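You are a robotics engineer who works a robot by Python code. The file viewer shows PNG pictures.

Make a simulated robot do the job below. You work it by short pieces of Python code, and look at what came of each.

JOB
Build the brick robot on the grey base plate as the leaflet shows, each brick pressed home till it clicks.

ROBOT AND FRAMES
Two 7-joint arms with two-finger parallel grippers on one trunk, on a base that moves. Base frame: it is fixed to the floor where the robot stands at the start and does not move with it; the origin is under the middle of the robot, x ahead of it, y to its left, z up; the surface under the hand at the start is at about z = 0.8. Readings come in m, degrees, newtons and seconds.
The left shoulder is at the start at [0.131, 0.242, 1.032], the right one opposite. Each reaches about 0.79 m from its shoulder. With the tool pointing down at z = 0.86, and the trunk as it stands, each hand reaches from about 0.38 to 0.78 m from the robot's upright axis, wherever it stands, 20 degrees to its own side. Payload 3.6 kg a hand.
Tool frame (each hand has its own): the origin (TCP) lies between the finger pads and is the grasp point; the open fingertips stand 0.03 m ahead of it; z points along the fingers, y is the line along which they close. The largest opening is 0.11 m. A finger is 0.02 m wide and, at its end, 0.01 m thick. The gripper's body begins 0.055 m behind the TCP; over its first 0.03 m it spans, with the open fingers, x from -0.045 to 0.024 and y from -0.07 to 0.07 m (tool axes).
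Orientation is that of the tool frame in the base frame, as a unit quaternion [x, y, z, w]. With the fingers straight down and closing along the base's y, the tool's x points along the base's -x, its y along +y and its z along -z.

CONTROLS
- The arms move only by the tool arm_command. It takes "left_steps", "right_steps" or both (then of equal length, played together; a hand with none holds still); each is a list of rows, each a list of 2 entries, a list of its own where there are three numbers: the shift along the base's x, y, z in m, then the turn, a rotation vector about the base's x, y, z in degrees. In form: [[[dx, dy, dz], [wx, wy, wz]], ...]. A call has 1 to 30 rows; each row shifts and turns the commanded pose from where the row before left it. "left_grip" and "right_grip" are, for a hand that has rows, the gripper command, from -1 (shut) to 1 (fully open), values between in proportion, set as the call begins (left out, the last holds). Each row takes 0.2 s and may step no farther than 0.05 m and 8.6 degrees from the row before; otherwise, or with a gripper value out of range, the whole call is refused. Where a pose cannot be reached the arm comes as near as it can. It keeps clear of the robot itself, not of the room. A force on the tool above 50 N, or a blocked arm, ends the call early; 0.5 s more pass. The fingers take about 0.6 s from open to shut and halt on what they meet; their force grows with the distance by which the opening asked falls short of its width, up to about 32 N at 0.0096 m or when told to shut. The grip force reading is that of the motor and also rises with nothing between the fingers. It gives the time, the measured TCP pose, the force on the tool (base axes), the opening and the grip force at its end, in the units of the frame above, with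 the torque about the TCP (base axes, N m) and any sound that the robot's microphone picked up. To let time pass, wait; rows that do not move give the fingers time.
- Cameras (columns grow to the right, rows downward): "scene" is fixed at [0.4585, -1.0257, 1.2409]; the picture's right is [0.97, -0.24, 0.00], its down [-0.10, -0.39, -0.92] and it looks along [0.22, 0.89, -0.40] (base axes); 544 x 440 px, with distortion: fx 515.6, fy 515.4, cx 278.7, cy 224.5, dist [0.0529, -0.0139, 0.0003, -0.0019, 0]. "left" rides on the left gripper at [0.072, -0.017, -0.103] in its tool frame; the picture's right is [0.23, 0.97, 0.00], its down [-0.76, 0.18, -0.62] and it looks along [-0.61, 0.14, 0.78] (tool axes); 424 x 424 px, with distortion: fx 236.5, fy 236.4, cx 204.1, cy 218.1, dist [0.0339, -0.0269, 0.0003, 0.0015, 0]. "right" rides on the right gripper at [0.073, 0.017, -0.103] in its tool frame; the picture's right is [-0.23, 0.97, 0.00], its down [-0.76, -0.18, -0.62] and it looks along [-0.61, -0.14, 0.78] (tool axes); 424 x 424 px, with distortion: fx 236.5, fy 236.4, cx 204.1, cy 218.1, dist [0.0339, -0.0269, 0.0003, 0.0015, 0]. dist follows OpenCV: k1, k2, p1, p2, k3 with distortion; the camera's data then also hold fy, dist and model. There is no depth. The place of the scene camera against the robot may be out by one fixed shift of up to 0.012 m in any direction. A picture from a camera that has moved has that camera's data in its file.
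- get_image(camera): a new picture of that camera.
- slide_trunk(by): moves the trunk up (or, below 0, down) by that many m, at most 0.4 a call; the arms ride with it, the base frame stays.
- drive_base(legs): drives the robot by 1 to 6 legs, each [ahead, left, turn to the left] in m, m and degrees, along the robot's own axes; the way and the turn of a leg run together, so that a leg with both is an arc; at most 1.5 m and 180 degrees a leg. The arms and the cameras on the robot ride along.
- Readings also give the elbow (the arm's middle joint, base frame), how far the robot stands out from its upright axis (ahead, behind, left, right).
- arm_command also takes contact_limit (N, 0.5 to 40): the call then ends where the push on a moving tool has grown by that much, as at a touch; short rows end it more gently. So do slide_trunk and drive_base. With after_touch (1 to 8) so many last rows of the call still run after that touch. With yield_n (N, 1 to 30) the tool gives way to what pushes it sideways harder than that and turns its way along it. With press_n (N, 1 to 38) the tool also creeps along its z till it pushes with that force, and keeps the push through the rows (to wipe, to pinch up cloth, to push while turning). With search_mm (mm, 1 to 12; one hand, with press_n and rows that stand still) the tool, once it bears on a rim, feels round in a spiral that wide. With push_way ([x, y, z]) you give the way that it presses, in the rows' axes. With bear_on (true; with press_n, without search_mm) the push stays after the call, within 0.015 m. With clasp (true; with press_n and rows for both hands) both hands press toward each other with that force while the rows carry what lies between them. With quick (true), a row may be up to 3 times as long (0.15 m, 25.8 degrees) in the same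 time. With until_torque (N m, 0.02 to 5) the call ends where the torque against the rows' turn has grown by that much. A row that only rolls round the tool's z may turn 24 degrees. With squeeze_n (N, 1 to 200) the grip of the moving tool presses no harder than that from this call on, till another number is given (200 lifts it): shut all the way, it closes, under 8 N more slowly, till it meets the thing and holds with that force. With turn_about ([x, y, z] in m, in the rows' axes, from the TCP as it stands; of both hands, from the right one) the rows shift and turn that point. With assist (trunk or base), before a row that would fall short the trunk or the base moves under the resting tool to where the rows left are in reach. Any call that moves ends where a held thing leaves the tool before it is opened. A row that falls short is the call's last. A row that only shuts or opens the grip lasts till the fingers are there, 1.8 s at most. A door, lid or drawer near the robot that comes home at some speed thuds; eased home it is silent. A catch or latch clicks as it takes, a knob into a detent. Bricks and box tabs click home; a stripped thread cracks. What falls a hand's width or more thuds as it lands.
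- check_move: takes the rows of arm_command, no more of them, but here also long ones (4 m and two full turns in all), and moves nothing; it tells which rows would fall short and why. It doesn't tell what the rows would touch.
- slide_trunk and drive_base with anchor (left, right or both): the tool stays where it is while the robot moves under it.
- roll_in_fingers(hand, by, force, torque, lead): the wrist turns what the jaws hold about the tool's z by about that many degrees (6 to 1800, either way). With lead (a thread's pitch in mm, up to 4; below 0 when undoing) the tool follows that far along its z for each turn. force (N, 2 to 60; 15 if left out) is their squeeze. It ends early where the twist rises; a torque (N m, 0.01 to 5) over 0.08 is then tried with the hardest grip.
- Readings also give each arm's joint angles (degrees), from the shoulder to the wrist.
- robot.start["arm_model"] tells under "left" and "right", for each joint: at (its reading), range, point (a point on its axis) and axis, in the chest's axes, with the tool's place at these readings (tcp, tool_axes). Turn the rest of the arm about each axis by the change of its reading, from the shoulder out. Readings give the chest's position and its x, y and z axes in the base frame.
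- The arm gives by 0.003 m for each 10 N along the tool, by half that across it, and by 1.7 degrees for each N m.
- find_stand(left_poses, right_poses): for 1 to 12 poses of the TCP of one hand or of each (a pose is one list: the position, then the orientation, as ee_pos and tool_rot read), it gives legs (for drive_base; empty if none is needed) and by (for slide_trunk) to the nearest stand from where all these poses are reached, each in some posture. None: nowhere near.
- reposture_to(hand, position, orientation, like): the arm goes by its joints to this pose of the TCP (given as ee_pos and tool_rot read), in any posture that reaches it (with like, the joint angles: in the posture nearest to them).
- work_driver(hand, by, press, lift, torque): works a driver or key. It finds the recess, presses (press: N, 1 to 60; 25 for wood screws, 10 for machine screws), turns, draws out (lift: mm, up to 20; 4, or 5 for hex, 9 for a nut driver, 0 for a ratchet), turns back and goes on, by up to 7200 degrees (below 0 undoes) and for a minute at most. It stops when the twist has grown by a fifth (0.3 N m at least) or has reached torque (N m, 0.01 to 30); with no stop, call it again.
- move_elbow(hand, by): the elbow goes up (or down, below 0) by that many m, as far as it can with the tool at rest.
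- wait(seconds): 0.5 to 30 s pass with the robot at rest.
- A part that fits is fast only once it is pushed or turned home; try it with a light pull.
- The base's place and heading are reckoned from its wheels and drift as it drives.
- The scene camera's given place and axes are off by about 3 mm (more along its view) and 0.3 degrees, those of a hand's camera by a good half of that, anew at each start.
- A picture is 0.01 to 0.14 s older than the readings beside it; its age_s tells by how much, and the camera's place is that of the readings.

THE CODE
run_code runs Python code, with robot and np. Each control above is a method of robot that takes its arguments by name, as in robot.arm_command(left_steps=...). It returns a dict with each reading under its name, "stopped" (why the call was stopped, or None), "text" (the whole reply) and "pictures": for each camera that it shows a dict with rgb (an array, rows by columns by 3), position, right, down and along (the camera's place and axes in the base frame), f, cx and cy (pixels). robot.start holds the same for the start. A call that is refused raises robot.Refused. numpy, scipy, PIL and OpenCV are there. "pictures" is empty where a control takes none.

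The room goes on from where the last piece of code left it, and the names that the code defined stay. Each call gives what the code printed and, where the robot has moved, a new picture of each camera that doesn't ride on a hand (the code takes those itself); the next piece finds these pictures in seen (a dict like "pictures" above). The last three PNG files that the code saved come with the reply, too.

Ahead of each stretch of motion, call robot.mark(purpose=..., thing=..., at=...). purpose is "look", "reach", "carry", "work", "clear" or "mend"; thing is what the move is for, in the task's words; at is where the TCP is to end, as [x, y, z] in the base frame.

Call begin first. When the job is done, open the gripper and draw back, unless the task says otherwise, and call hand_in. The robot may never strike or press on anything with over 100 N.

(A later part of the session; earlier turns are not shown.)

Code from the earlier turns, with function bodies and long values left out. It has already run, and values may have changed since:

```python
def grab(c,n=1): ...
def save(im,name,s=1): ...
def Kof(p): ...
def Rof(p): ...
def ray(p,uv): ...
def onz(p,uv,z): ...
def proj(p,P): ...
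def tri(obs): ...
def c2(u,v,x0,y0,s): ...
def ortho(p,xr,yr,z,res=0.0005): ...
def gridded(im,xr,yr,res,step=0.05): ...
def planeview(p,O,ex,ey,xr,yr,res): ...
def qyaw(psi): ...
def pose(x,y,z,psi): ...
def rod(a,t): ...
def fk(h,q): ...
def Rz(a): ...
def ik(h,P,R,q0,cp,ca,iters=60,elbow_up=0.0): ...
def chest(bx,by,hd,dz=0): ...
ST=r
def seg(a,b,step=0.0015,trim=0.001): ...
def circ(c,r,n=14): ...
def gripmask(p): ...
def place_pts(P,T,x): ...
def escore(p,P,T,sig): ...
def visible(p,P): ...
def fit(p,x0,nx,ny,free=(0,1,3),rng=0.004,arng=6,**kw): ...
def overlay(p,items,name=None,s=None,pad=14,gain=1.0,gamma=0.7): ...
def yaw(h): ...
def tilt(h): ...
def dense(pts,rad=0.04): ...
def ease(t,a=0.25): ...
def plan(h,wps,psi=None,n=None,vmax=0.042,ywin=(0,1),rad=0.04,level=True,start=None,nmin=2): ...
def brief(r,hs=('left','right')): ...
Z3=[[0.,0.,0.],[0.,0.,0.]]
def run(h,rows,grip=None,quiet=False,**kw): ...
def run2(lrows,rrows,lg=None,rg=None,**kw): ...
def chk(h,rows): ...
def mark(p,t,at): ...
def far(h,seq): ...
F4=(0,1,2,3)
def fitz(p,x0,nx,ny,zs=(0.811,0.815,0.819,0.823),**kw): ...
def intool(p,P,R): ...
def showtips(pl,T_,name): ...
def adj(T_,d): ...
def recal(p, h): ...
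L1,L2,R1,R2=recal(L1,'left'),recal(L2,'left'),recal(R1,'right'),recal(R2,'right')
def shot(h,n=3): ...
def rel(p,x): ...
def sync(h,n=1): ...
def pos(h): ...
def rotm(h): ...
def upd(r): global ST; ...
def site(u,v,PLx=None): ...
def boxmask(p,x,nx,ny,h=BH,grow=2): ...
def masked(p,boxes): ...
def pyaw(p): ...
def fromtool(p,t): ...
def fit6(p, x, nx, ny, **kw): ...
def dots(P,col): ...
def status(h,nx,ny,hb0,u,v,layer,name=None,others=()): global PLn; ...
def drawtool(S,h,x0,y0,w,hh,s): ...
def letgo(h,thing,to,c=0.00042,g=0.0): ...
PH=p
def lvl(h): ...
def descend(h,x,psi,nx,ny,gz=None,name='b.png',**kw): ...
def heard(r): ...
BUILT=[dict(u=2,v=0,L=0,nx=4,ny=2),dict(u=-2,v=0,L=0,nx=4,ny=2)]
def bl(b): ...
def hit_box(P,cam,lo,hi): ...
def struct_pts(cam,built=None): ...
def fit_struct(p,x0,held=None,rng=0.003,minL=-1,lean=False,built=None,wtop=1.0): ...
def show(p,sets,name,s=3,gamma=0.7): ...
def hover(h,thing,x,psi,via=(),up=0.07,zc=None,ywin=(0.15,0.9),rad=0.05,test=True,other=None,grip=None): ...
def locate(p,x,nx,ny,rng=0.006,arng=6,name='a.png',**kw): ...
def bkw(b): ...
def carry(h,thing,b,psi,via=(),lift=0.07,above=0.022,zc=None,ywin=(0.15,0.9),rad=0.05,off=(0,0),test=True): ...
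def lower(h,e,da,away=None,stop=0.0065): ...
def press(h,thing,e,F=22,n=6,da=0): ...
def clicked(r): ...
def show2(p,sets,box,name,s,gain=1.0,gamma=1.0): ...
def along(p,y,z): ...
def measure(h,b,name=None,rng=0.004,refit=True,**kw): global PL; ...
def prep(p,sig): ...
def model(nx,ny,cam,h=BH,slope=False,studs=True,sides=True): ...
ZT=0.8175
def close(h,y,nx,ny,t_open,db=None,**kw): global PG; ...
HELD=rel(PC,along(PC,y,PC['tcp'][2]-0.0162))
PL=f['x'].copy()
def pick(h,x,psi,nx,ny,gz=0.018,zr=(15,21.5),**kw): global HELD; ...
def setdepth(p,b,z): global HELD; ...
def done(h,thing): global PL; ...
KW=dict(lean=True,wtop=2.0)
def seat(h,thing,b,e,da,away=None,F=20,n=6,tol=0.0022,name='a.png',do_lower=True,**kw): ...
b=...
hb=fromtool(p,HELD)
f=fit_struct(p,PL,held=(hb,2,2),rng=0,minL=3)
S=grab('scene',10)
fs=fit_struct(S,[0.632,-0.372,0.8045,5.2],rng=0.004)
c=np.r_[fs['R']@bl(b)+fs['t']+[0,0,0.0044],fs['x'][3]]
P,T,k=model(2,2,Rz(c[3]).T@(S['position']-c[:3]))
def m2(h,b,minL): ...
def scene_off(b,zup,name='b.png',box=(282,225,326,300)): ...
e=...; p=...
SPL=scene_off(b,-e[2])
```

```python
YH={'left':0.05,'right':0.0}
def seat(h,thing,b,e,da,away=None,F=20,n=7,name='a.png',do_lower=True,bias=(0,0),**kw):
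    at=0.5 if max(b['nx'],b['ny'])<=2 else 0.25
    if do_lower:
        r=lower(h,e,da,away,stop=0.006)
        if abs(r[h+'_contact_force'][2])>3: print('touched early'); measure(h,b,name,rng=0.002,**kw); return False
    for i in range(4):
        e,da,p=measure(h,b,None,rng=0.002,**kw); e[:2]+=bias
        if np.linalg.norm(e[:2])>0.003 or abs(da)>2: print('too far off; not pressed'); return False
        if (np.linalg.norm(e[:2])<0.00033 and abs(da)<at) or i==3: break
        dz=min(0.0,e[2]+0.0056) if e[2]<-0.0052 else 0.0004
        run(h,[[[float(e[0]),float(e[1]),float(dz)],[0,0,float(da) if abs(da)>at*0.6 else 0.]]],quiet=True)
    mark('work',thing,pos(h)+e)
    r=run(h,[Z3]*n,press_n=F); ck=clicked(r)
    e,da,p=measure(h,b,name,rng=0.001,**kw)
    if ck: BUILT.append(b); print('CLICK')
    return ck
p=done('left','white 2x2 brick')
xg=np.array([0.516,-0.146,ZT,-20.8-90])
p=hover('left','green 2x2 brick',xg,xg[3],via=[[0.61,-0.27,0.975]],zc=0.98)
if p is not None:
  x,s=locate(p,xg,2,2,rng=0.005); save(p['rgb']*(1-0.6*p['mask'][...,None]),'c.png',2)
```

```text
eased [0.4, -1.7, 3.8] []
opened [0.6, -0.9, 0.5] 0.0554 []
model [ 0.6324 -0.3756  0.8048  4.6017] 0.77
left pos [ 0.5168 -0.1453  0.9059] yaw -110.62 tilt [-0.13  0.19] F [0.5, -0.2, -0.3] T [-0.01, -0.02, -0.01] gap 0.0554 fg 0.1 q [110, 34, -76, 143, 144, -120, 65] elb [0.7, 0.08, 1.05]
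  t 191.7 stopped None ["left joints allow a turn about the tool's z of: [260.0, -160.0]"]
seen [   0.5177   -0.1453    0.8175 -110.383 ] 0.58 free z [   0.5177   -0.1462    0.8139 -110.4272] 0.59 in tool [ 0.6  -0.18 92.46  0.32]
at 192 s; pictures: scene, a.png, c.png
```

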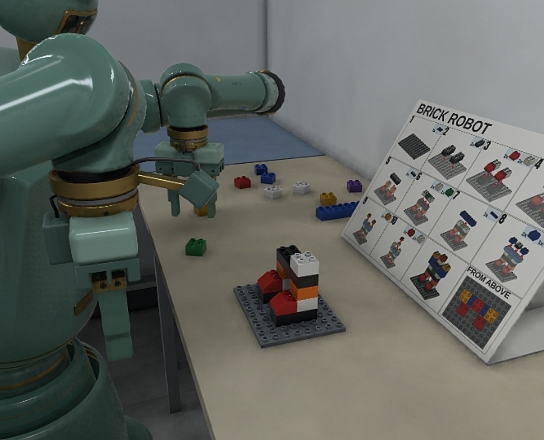

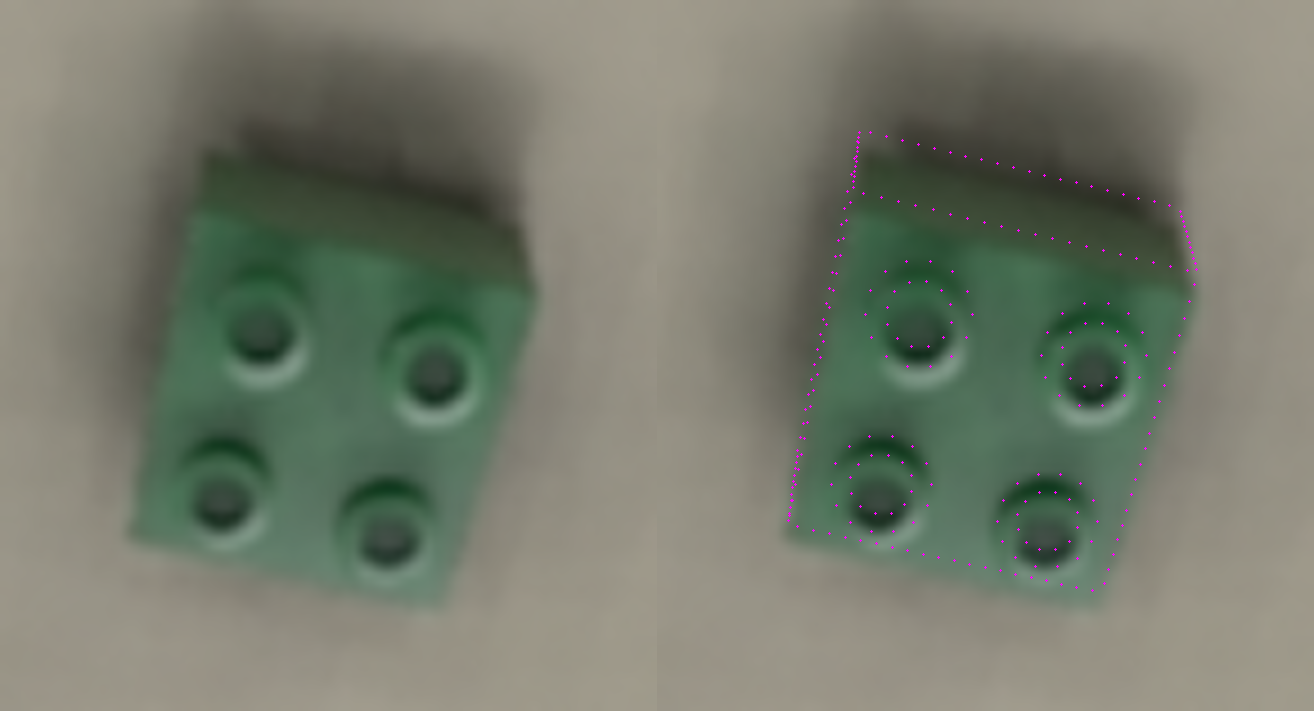

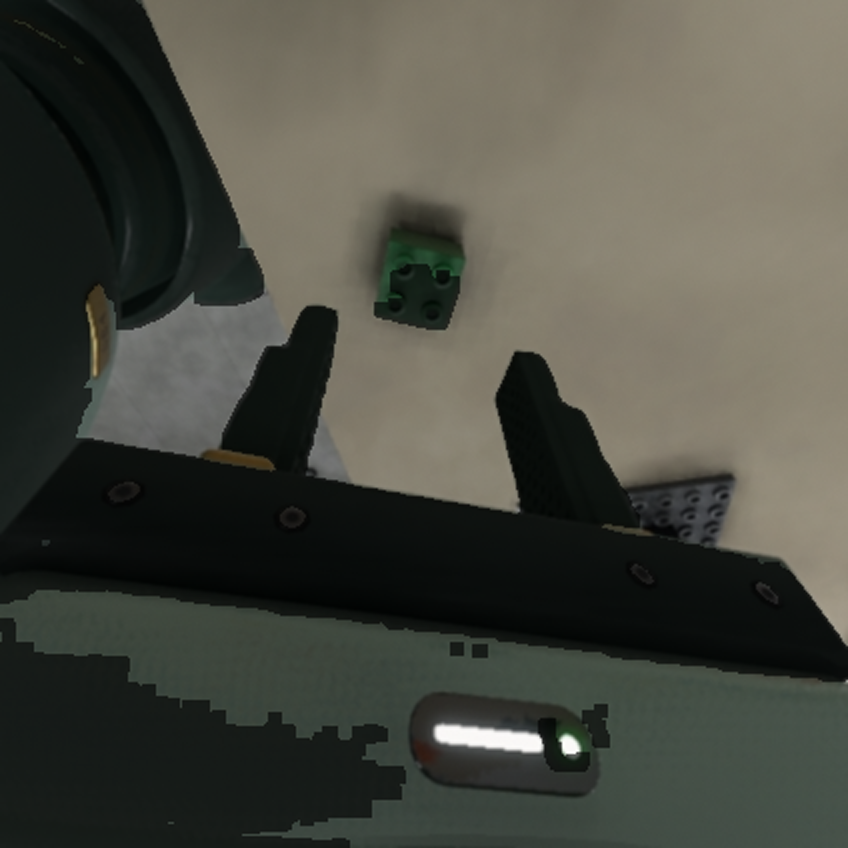

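```python
def fill(m):
    m=m.copy(); 
    for c in range(m.shape[1]):
        r0=int(216+(c-40)*(280-220)/350.0); m[max(r0,0):,c]=True
    return m
MO=fill(gripmask(PH)); MC=fill(gripmask(PG))
_sync=sync
def sync(h,n=1):
    p=_sync(h,n)
    if h=='left':
        g=ST['left_finger_gap']
        if abs(g-0.0553)<0.001: p['mask']=MO
        elif abs(g-0.0305)<0.001: p['mask']=MC
    return p
p=sync('left',3); x,s=locate(p,xg,2,2,rng=0.005)
save(np.hstack([p['rgb']*(1-0.6*MO[...,None]),PG['rgb']*(1-0.6*MC[...,None])]),'c.png',1.5)
b=dict(u=0,v=1,L=4,nx=2,ny=2)
if s>0.68 and pick('left',x,x[3],2,2):
    if carry('left','green 2x2 brick',b,PL[3]-90,via=[[0.58,-0.25,0.975]],lift=0.09,above=0.029,off=(0,0.001)):
        e,da,p=measure('left',b,'c.png',rng=0.005,**KW)
```

```text
seen [   0.5174   -0.1468    0.8175 -111.0136] 0.68 free z [   0.5174   -0.1468    0.8176 -111.0242] 0.68 in tool [-0.08 -0.21 88.79 -0.28]
left pos [ 0.5179 -0.1472  0.8342] yaw -110.78 tilt [0.25 0.45] F [-0.1, -0.2, 0.3] T [0.0, 0.0, 0.02] gap 0.0554 fg 0.1 q [97, 34, -82, 144, 128, -121, 64] elb [0.69, 0.08, 0.99]
  t 193.3 stopped None ["left joints allow a turn about the tool's z of: [0.0, 0.0]"]
at grasp [   0.5175   -0.1468    0.8158 -110.6626] [ 0.42 -0.95 18.59  0.25] 0.75
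held fit [ 1.85  0.03 16.72  0.22] 0.68 -> used [ 1.6   0.11 17.15  0.22] table-based depth 17.4 gap 0.0302 F [0.6, -0.4, 1.5]
left pos [ 0.6461 -0.3728  0.9476] yaw -85.22 tilt [0.23 0.25] F [-0.7, 0.2, 0.0] T [-0.02, -0.02, -0.02] gap 0.0302 fg 32.2 q [115, 2, -80, 75, 140, -127, 58] elb [0.66, -0.09, 1.08]
  t 197.4 stopped None ["left joints allow a turn about the tool's z of: [250.0, -150.0]"]
held fit [ 1.11  0.29 18.17 -0.68] 0.80 used [ 1.66  0.11 17.15 -0.23] | model [ 0.6336 -0.3746  0.8042  4.4967] 0.79 2280 | err mm [  2.74  -1.57 -29.8 ] yaw 0.07 tilt [0.15 0.09]
at 197 s; pictures: scene, a.png, b.png, c.png
```

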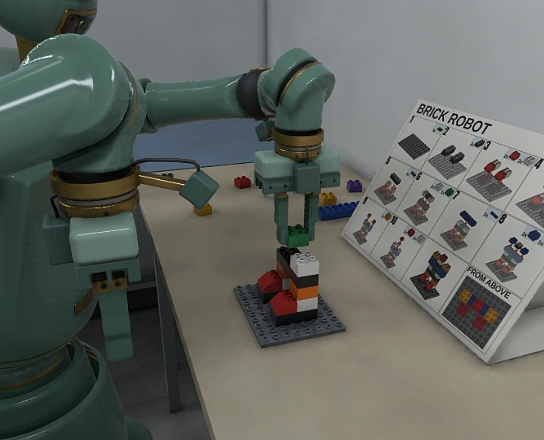

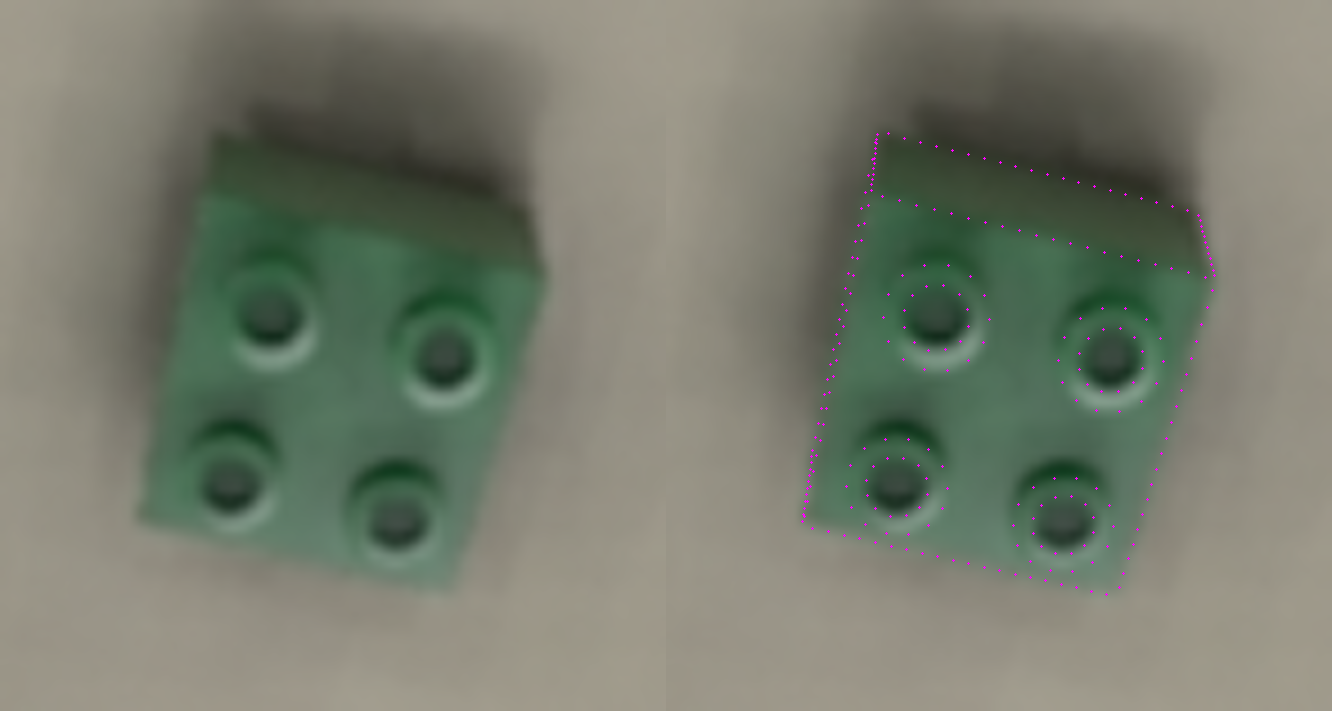

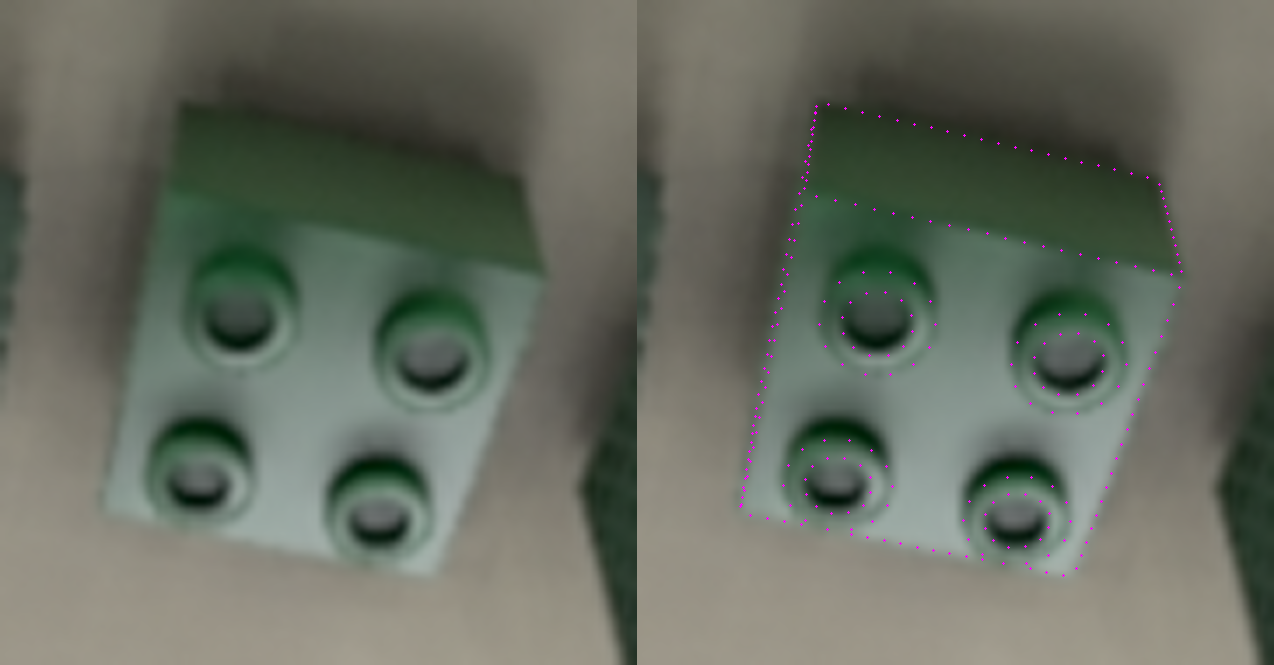

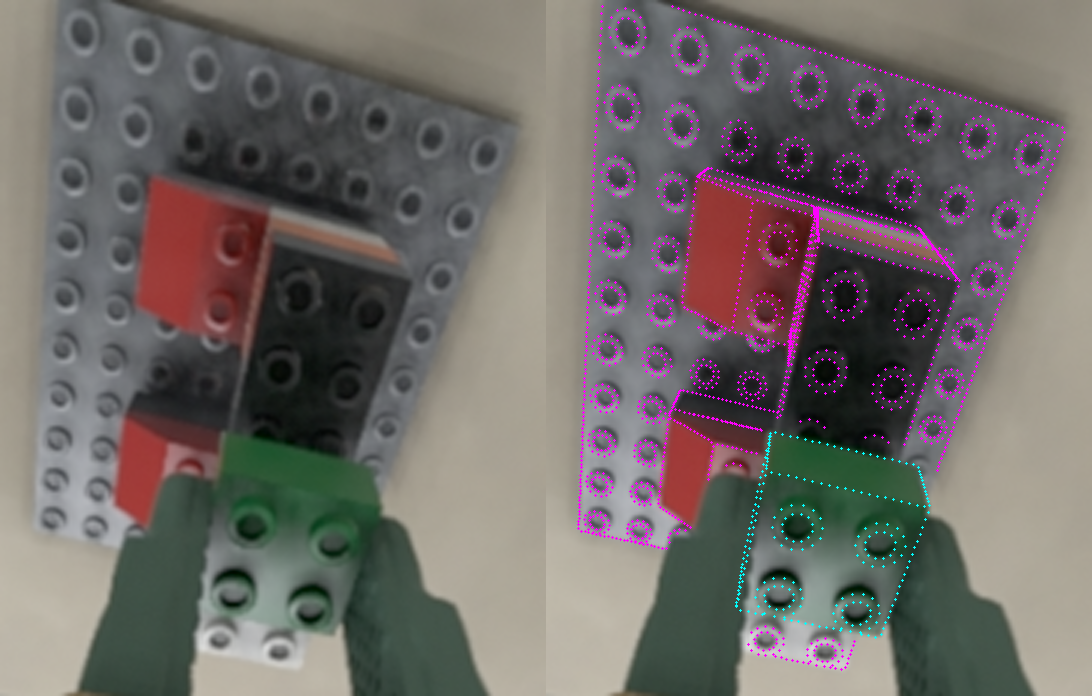

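```python
def tri_held(h,b,p,name='b.png',update=True,**kw):
    """ray of the held brick from the hand camera and from the scene camera, both in the plate's frame"""
    global SPL,HELD
    hb=fromtool(p,HELD); y,s=fit(p,hb,b['nx'],b['ny'],free=F4,rng=0,**bkw(b)); y=along(p,y,hb[2])
    f=fit_struct(p,PL,held=(hb,b['nx'],b['ny']),rng=0,**kw)
    c1=f['R'].T@(p['position']-f['t']); q1=f['R'].T@(y[:3]-f['t'])
    S=grab('scene',6); prep(S,0.7)
    g=np.r_[Rz(SPL[3])@q1+SPL[:3],SPL[3]]
    fs=fit_struct(S,SPL,held=(g,b['nx'],b['ny']),rng=0.003); SPL=fs['x'].copy()
    g=np.r_[fs['R']@q1+fs['t'],SPL[3]]
    z,s2=fit(S,g,b['nx'],b['ny'],free=(0,2),rng=0)
    c2_=fs['R'].T@(S['position']-fs['t']); q2=fs['R'].T@(z[:3]-fs['t'])
    d1=(q1-c1)/np.linalg.norm(q1-c1); d2=(q2-c2_)/np.linalg.norm(q2-c2_)
    t=np.linalg.lstsq(np.c_[d1,-d2],q2-q1,rcond=None)[0]; X1=q1+t[0]*d1; X2=q2+t[1]*d2
    dep=HELD[2]-(X1-q1)[2]*1000
    print('triangulated depth %.2f (was %.2f)'%(dep,HELD[2]),'ray miss mm (plate frame)',((X2-X1)*1000).round(2),'scene score %.2f'%s2)
    if name:
        P,T,k=model(b['nx'],b['ny'],Rz(z[3]).T@(S['position']-z[:3])); uv=proj(S,z[:3])[0].astype(int)
        show2(S,[fs['P'],place_pts(P,T,z)[0]],(uv[0]-28,uv[1]-20,uv[0]+28,uv[1]+50),name,12,gain=1.5)
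    return dep
dep=tri_held('left',b,p,**KW)
```

```text
triangulated depth 17.45 (was 17.15) ray miss mm (plate frame) [-0.9   0.2  -0.27] scene score 0.82
at 197 s; pictures: b.png
```

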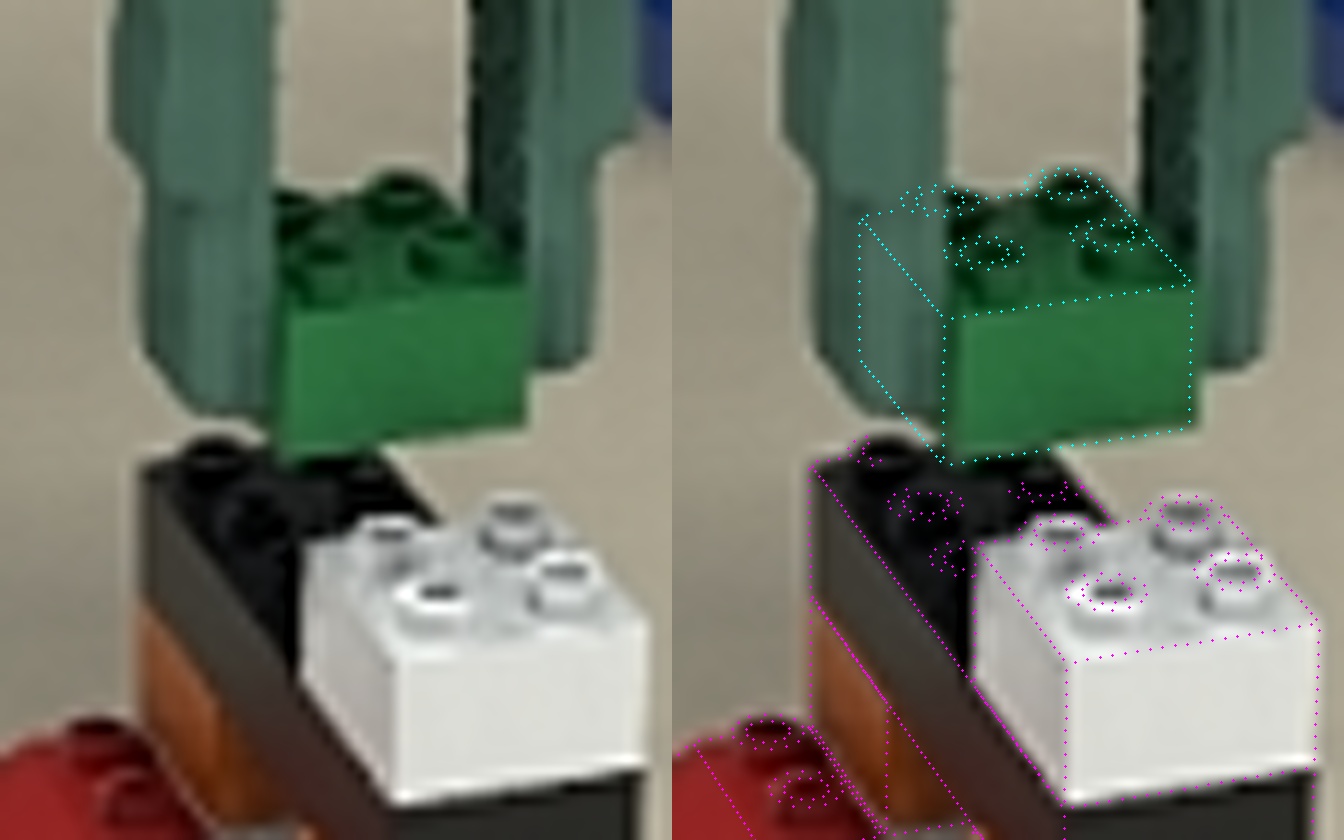

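```python
setdepth(p,b,17.4); HELD[1]=0.15; e,da,p=measure('left',b,rng=0,**KW)
ok=seat('left','green 2x2 brick',b,e,da,away=(0,0.0015),**KW)
```

```text
HELD [ 1.55  0.16 17.4  -0.23]
held fit [ 1.12  0.29 18.13 -0.7 ] 0.80 used [ 1.54  0.16 17.4  -0.46] | model [ 0.6336 -0.3746  0.8042  4.4773] 0.79 2282 | err mm [  2.67  -1.42 -29.5 ] yaw 0.29 tilt [0.15 0.09]
left pos [ 0.6494 -0.3749  0.9233] yaw -85.22 tilt [0.23 0.25] F [-0.2, -0.7, 1.1] T [0.01, -0.01, -0.06] gap 0.0302 fg 32.3 q [112, 2, -81, 75, 136, -125, 57] elb [0.66, -0.09, 1.06]
  t 198.9 stopped None ["left joints allow a turn about the tool's z of: [250.0, -150.0]"]
held fit [ 1.17  0.25 17.97 -0.69] 0.83 used [ 1.52  0.15 17.4  -0.46] | model [ 0.6328 -0.3755  0.805   4.6174] 0.81 2273 | err mm [-0.31 -0.61 -5.73] yaw 0.35 tilt [0.21 0.13]
held fit [ 1.04  0.27 18.22 -0.64] 0.83 used [ 1.52  0.14 17.4  -0.43] | model [ 0.6324 -0.3747  0.8052  4.8548] 0.82 2280 | err mm [-0.34 -0.31 -5.42] yaw 0.13 tilt [0.19 0.12]
held fit [ 1.09  0.28 18.12 -0.66] 0.83 used [ 1.52  0.15 17.4  -0.45] | model [ 0.6328 -0.3751  0.8038  4.6222] 0.82 2273 | err mm [ 0.01 -0.09 -5.54] yaw -0.17 tilt [0.13 0.17]
left pos [ 0.6478 -0.3749  0.9176] yaw -84.81 tilt [0.08 0.08] F [1.6, 2.3, 20.6] T [0.12, 0.03, 0.0] gap 0.0302 fg 32.0 q [112, 2, -81, 75, 135, -124, 57] elb [0.66, -0.09, 1.06]
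  t 201.2 stopped None ["left joints allow a turn about the tool's z of: [250.0, -150.0]", 'heard: click']
held fit [ 1.46  0.17 17.18 -0.89] 0.80 used [ 1.42  0.18 17.4  -0.56] | model [ 0.6332 -0.3749  0.8049  4.7035] 0.84 2256 | err mm [ 0.02  0.07 -0.05] yaw 0.14 tilt [0.1  0.01]
CLICK
at 201 s; pictures: scene, a.png
```

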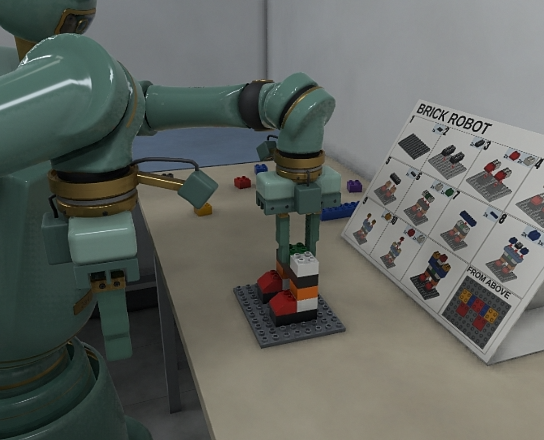

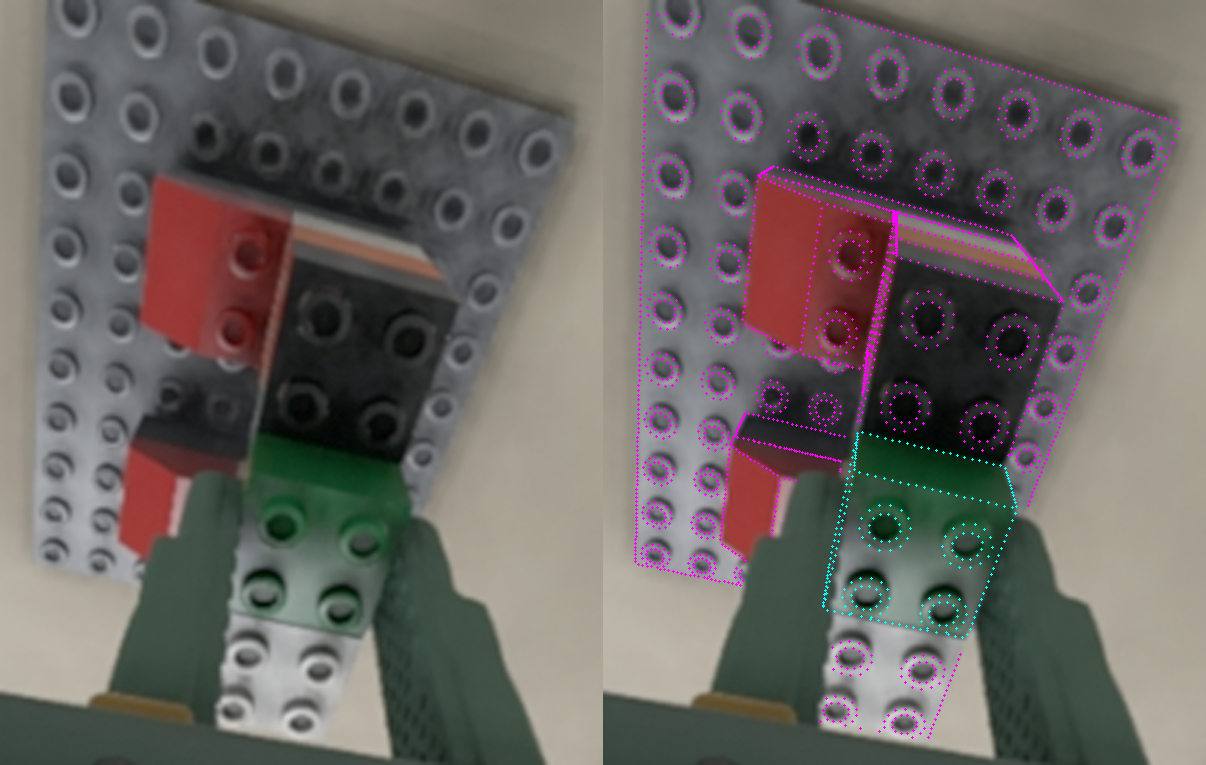

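```python
xw5,s=fit(L1,[0.803,0.131,ZT,45],2,2,rng=0.007,arng=9); print(xw5,s)
xw4,s=fit(L1,[0.725,0.117,ZT,30],2,2,rng=0.007,arng=9); print(xw4,s)
p=done('left','green 2x2 brick')
xw5[3]-=90
p=hover('left','white 2x2 brick',xw5,xw5[3],via=[[0.70,-0.2,0.975]],zc=0.98)
if p is not None:
  x,s=locate(p,xw5,2,2,rng=0.008,arng=9); save(p['rgb'],'c.png',2)
  b=dict(u=-2,v=1,L=4,nx=2,ny=2)
  if s>0.7 and pick('left',x,x[3],2,2):
    if carry('left','white 2x2 brick',b,PL[3]-90,via=[[0.71,-0.17,0.97]],lift=0.08,above=0.029,off=(0,0.001)):
        e,da,p=measure('left',b,'c.png',rng=0.005,**KW); dep=tri_held('left',b,p,name='a.png',**KW)
```

```text
[ 0.801   0.129   0.8175 46.1999] 0.5823395072322546
[ 0.7251  0.1138  0.8175 30.7313] 0.6178142738717812
eased [1.8, 0.6, 3.4] []
opened [-0.1, -0.1, -0.5] 0.0558 []
model [ 0.6332 -0.3761  0.8053  4.7392] 0.79
left pos [0.7992 0.1277 0.9073] yaw -43.69 tilt [0.02 0.36] F [0.3, 0.0, 0.7] T [-0.03, 0.02, 0.0] gap 0.0558 fg 0.1 q [110, 82, -81, 101, 137, -126, 44] elb [0.57, 0.3, 1.05]
  t 208.5 stopped None ["left joints allow a turn about the tool's z of: [220.0, -130.0]"]
seen [  0.802    0.1276   0.8175 -43.5679] 0.94 free z [  0.8012   0.128    0.8197 -43.635 ] 0.95 in tool [-1.37 -0.44 87.43  0.25]
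left pos [0.8004 0.1271 0.8368] yaw -43.69 tilt [0.02 0.36] F [0.2, 0.4, -0.6] T [-0.04, -0.02, 0.01] gap 0.0558 fg 0.1 q [100, 83, -84, 102, 124, -109, 35] elb [0.57, 0.31, 1.03]
  t 209.9 stopped None ["left joints allow a turn about the tool's z of: [210.0, -130.0]"]
at grasp [  0.8021   0.1282   0.819  -43.407 ] [-0.13 -0.23 18.46  0.44] 0.94
held fit [-0.56 -0.1  19.53  0.73] 0.8 -> used [ 0.04 -0.27 18.5   0.73] table-based depth 20.3 gap 0.0306 F [0.7, -0.4, 1.4]
left pos [ 0.6469 -0.342   0.9476] yaw -85.06 tilt [-0.1  0.4] F [-0.2, -0.6, -0.1] T [0.01, -0.03, 0.02] gap 0.0306 fg 31.8 q [116, 9, -81, 84, 141, -125, 60] elb [0.67, -0.06, 1.08]
  t 215.3 stopped None ["left joints allow a turn about the tool's z of: [260.0, -150.0]"]
held fit [-0.53 -0.02 19.26  0.61] 0.94 used [-0.04 -0.2  18.5   0.67] | model [ 0.633  -0.3761  0.806   4.326 ] 0.77 2121 | err mm [ -0.17  -0.13 -28.17] yaw -1.25 tilt [-0.18  0.28]
triangulated depth 19.76 (was 18.50) ray miss mm (plate frame) [ 0.36 -0.08  0.11] scene score 0.57
at 215 s; pictures: scene, b.png, c.png, a.png
```

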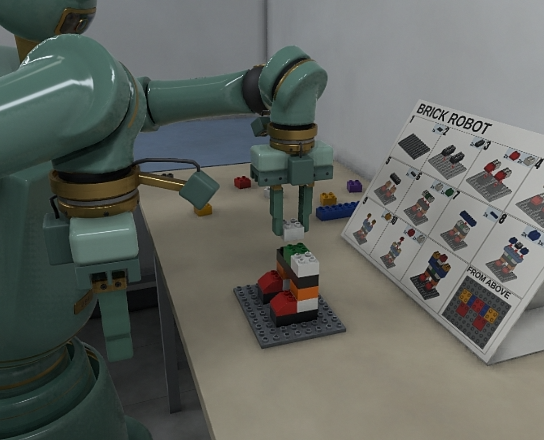

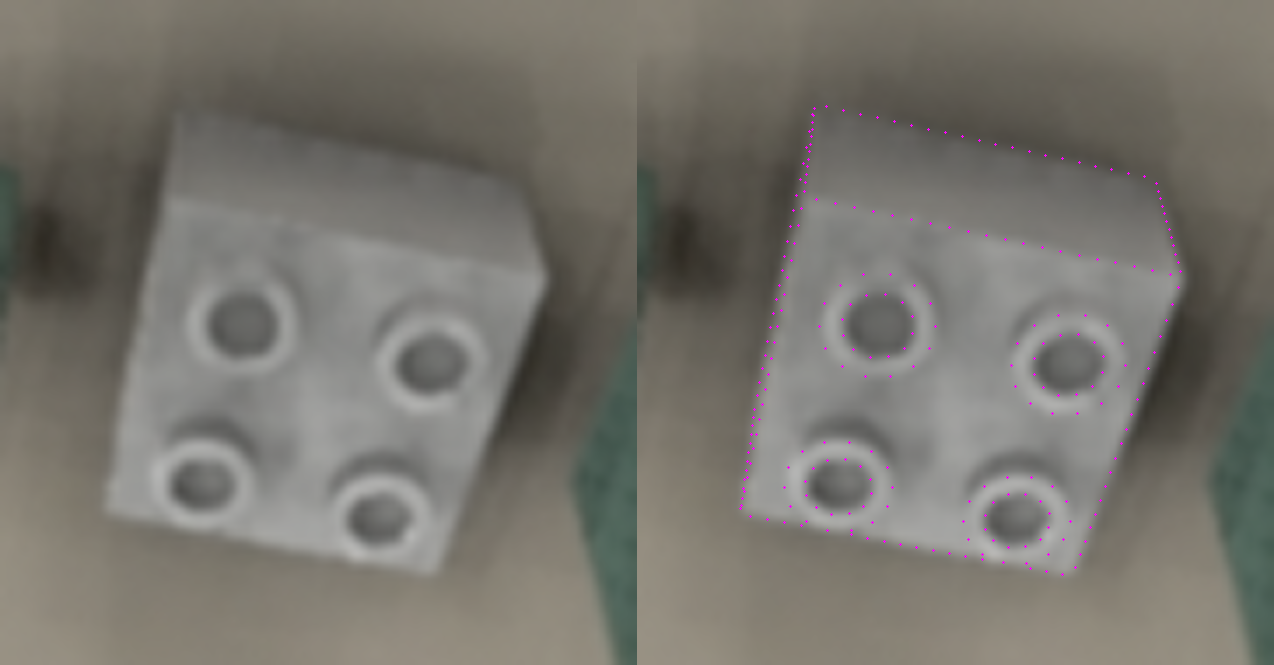

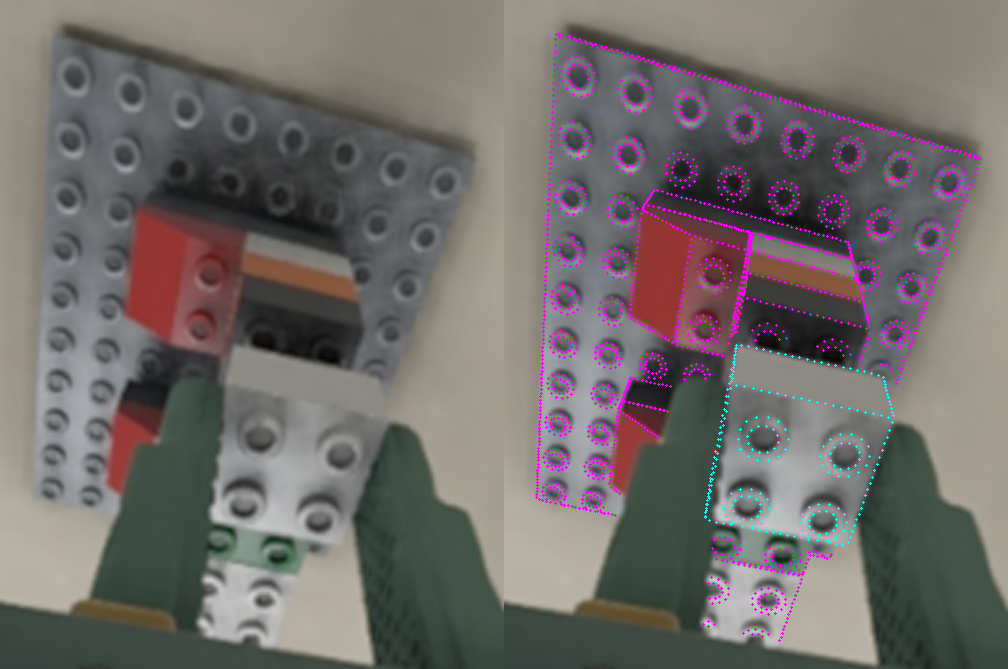

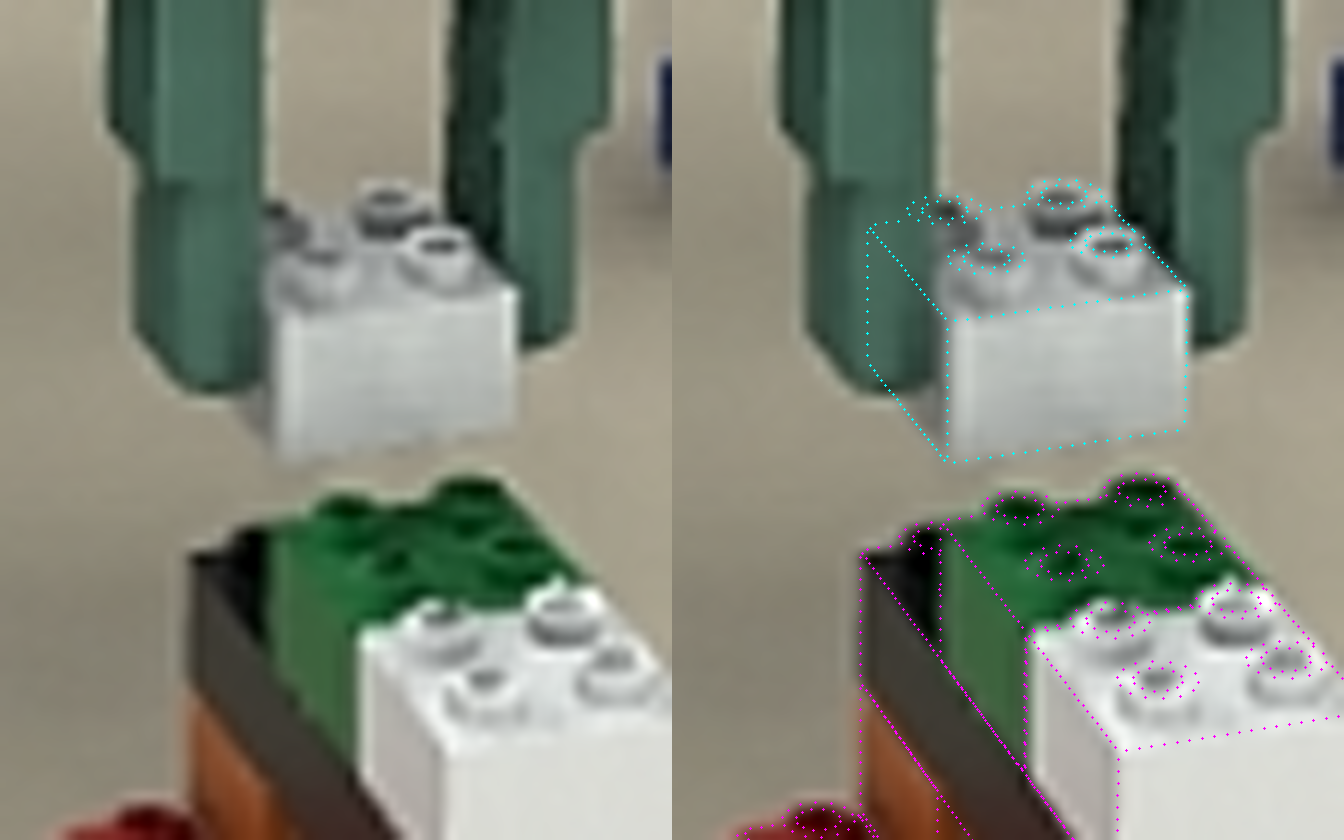

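```python
def measure(h,b,name=None,rng=0.004,refit=True,**kw):
    global PL
    p=sync(h,3); hb=fromtool(p,HELD); hb2,s=fit(p,hb,b['nx'],b['ny'],free=F4,rng=0,**bkw(b)); t=rel(p,hb2)
    if refit:
        y=along(p,hb2,hb[2]); wy=0.2 if max(b['nx'],b['ny'])<=2 else 0.6
        y[3]=wy*y[3]+(1-wy)*hb[3]; y[:2]=0.5*y[:2]+0.5*hb[:2]; hb=y
    f=fit_struct(p,PL,held=(hb,b['nx'],b['ny']),rng=rng,**kw); PL=f['x'].copy()
    e=f['R']@bl(b)+f['t']-hb[:3]; da=(PL[3]-hb[3]+45)%90-45
    print('held fit',t,'%.2f'%s,'used',rel(p,hb),'| model',PL,'%.2f'%f['s'],'| err mm',(e*1000).round(2),'yaw %.2f'%da,'tilt',tilt(h)[:2].round(2))
    if name:
        P,T,k=model(b['nx'],b['ny'],Rz(hb[3]).T@(p['position']-hb[:3]),**bkw(b)); show(p,[f['P'],place_pts(P,T,hb)[0]],name)
    return e,da,p
def fixheld(p,b,dep):
    setdepth(p,b,dep); HELD[1]=0.1; HELD[3]=np.round(HELD[3]/90)*90-0.2
fixheld(p,b,19.7); e,da,p=measure('left',b,rng=0,**KW)
ok=seat('left','white 2x2 brick',b,e,da,away=(0,0.0015),**KW)
```

```text
HELD [-0.79  0.05 19.7   0.67]
held fit [-0.56 -0.03 19.32  0.57] 0.95 used [-0.79  0.07 19.7  -0.05] | model [ 0.633  -0.3761  0.8061  4.3373] 0.78 | err mm [ -0.51   0.61 -26.95] yaw -0.52 tilt [-0.18  0.28]
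left pos [ 0.6446 -0.341   0.9265] yaw -85.54 tilt [ 0.33 -0.15] F [0.2, -0.4, 0.2] T [0.0, 0.01, 0.03] gap 0.0306 fg 31.7 q [113, 9, -82, 85, 137, -124, 59] elb [0.67, -0.06, 1.07]
  t 216.7 stopped None ["left joints allow a turn about the tool's z of: [260.0, -150.0]"]
held fit [-0.61 -0.03 19.45  0.14] 1.01 used [-0.77  0.06 19.7  -0.13] | model [ 0.6318 -0.3747  0.8031  4.7108] 0.82 | err mm [ 0.85 -0.47 -6.96] yaw 0.55 tilt [ 0.35 -0.26]
held fit [-0.59 -0.02 19.43  0.08] 1.02 used [-0.77  0.06 19.7  -0.14] | model [ 0.634  -0.3764  0.8048  4.8289] 0.80 | err mm [ 0.4   0.29 -5.33] yaw 0.05 tilt [ 0.39 -0.27]
held fit [-0.65 -0.01 19.5  -0.  ] 1.02 used [-0.77  0.06 19.7  -0.16] | model [ 0.6334 -0.3764  0.805   4.821 ] 0.82 | err mm [-0.27  0.36 -5.09] yaw 0.06 tilt [ 0.39 -0.29]
held fit [-0.67 -0.02 19.52  0.14] 1.01 used [-0.78  0.06 19.7  -0.13] | model [ 0.6336 -0.3752  0.8046  4.6874] 0.82 | err mm [-0.16  0.11 -5.2 ] yaw 0.03 tilt [ 0.28 -0.23]
left pos [ 0.646  -0.3423  0.9211] yaw -85.06 tilt [ 0.01 -0.16] F [0.9, -0.2, 22.5] T [0.11, 0.13, 0.0] gap 0.0306 fg 31.6 q [112, 9, -82, 85, 136, -123, 59] elb [0.68, -0.06, 1.06]
  t 219.4 stopped None ["left joints allow a turn about the tool's z of: [260.0, -150.0]", 'heard: click']
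held fit [-0.86  0.08 19.91  0.1 ] 0.98 used [-0.76  0.07 19.7  -0.14] | model [ 0.6349 -0.3751  0.8057  4.7769] 0.82 | err mm [ 0.19 -0.12 -0.12] yaw 0.21 tilt [ 0.16 -0.44]
CLICK
at 219 s; pictures: scene, a.png
```

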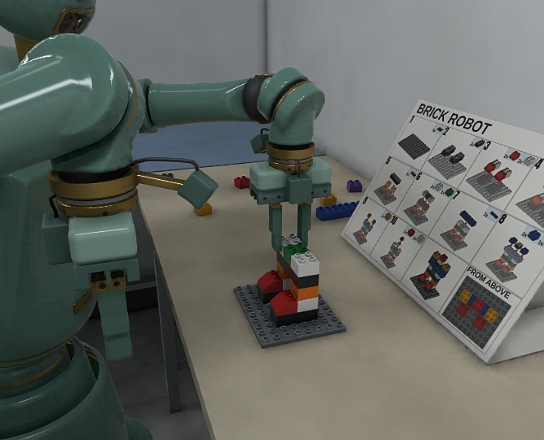

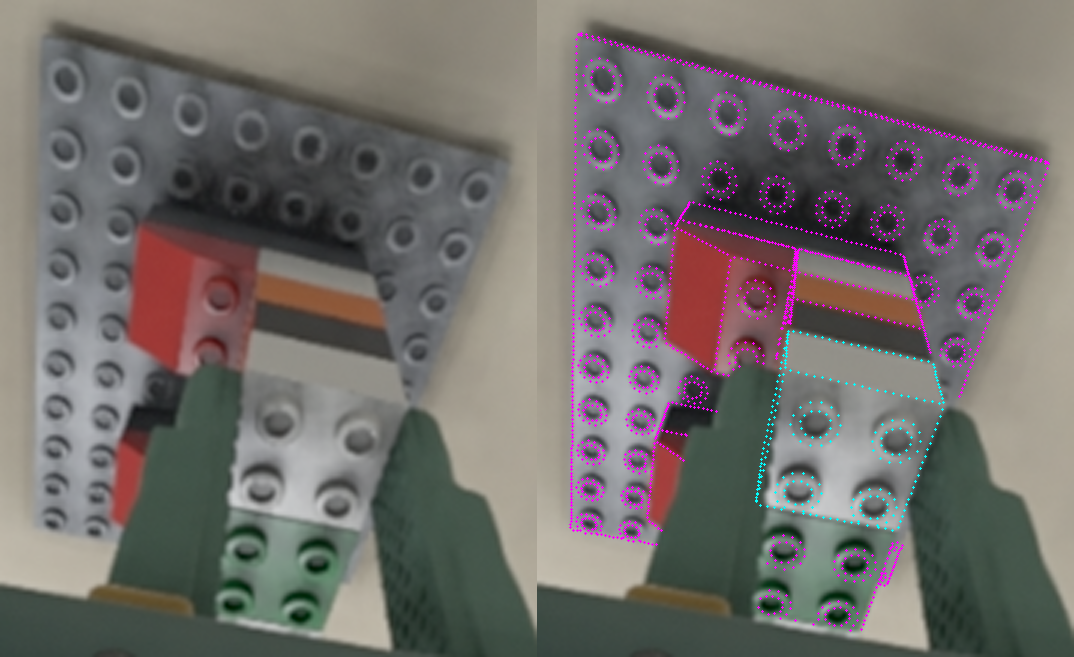

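```python
xb8,s=fit(L1,[0.851,-0.031,ZT,7.5],8,2,rng=0.005,arng=3); print(xb8,s)
p=done('left','white 2x2 brick')
p=hover('left','blue 2x8 brick',xb8,xb8[3],via=[[0.73,-0.07,0.97]],zc=0.98,ywin=(0.1,0.85))
if p is not None:
  x,s=locate(p,xb8,8,2,rng=0.006,arng=3); save(p['rgb'],'c.png',2)
  xy2,s2=fit(p,[0.838,0.036,ZT,-7],2,2,rng=0.007,arng=6); print('yellow',xy2,s2,'from the long brick axis',(Rz(x[3]).T@(xy2[:3]-x[:3])))
```

```text
[ 0.8467 -0.0342  0.8175  7.5381] 0.563895404425548
eased [0.3, -0.3, 1.7] []
opened [0.1, -0.7, -0.2] 0.0552 []
model [ 0.6337 -0.3769  0.8055  4.8805] 0.82
left pos [ 0.8457 -0.0339  0.9048] yaw 7.91 tilt [0.1  0.24] F [-0.2, -0.8, 0.2] T [0.04, 0.04, 0.0] gap 0.0552 fg 0.1 q [124, 55, -102, 88, 136, -112, 101] elb [0.66, 0.19, 1.08]
  t 224.8 stopped None ["left joints allow a turn about the tool's z of: [300.0, -90.0]"]
seen [ 0.8546 -0.0339  0.8175  7.5803] 0.77 free z [ 0.8549 -0.0338  0.8169  7.5441] 0.78 in tool [-9.59 -2.39 89.28 -0.24]
yellow [ 0.841   0.0393  0.8175 -3.8354] 0.7589034644139065 from the long brick axis [-0.0038  0.0744 -0.    ]
at 225 s; pictures: scene, a.png, c.png
```

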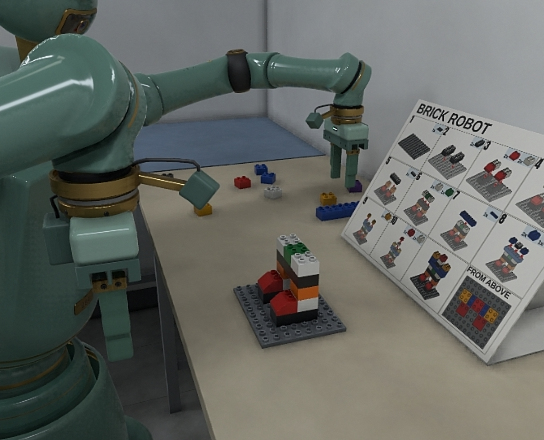

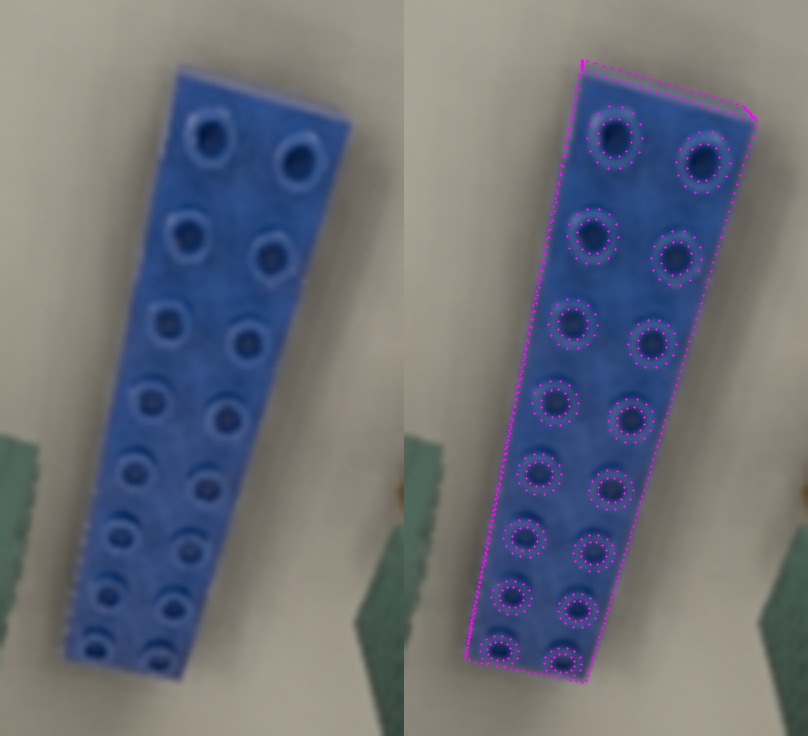

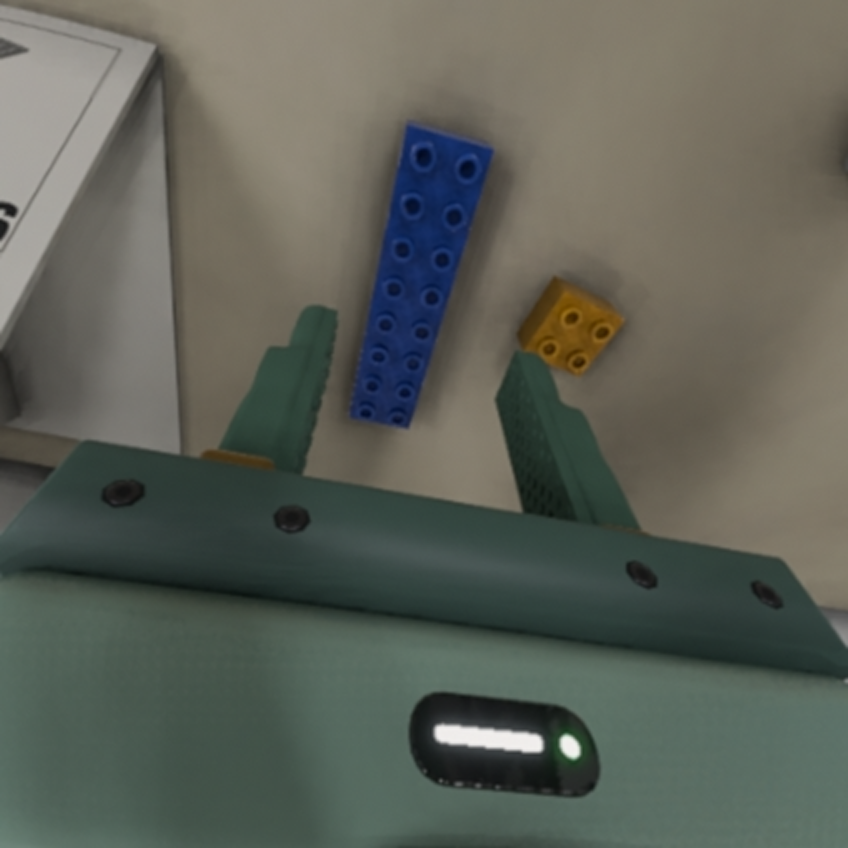

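```python
b=dict(u=0,v=1,L=5,nx=2,ny=8)
if pick('left',x,x[3],8,2,gz=0.0175):
    HELD[3]+=90
    if carry('left','blue 2x8 brick',b,PL[3]-90,via=[[0.74,-0.06,0.965],[0.69,-0.18,0.985]],lift=0.075,ywin=(0.27,0.88)):
        e,da,p=measure('left',b,'c.png',rng=0.005,**KW); dep=tri_held('left',b,p,name='a.png',**KW)
```

```text
left pos [ 0.8548 -0.035   0.8346] yaw 7.45 tilt [-0.01  0.23] F [-0.3, -0.5, 0.7] T [0.0, 0.0, -0.01] gap 0.0552 fg 0.1 q [114, 55, -101, 86, 126, -102, 95] elb [0.66, 0.18, 1.05]
  t 226.1 stopped None ["left joints allow a turn about the tool's z of: [300.0, -80.0]"]
at grasp [ 0.8544 -0.0328  0.8157  7.4088] [ 0.1   0.45 19.25  0.11] 0.85
held fit [-0.38  0.22 17.87  0.2 ] 0.88 -> used [-0.49  0.26 18.06  0.2 ] table-based depth 17.6 gap 0.0306 F [0.4, 1.1, 2.0]
left pos [ 0.6494 -0.3763  0.9592] yaw -84.57 tilt [0.08 0.08] F [0.4, 0.8, 0.6] T [-0.02, 0.01, -0.01] gap 0.0306 fg 32.6 q [117, 2, -81, 73, 141, -126, 57] elb [0.66, -0.09, 1.09]
  t 232.5 stopped None ["left joints allow a turn about the tool's z of: [250.0, -140.0]"]
held fit [-0.29  0.2  17.6   0.27] 1.00 used [-0.53  0.27 18.06  0.24] | model [ 0.6326 -0.3753  0.8051  4.7898] 0.74 | err mm [ -0.95   1.91 -21.82] yaw -0.77 tilt [ 0.1  -0.08]
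triangulated depth 17.74 (was 18.06) ray miss mm (plate frame) [ 0.05 -0.01  0.02] scene score 0.65
at 232 s; pictures: scene, b.png, c.png, a.png
```

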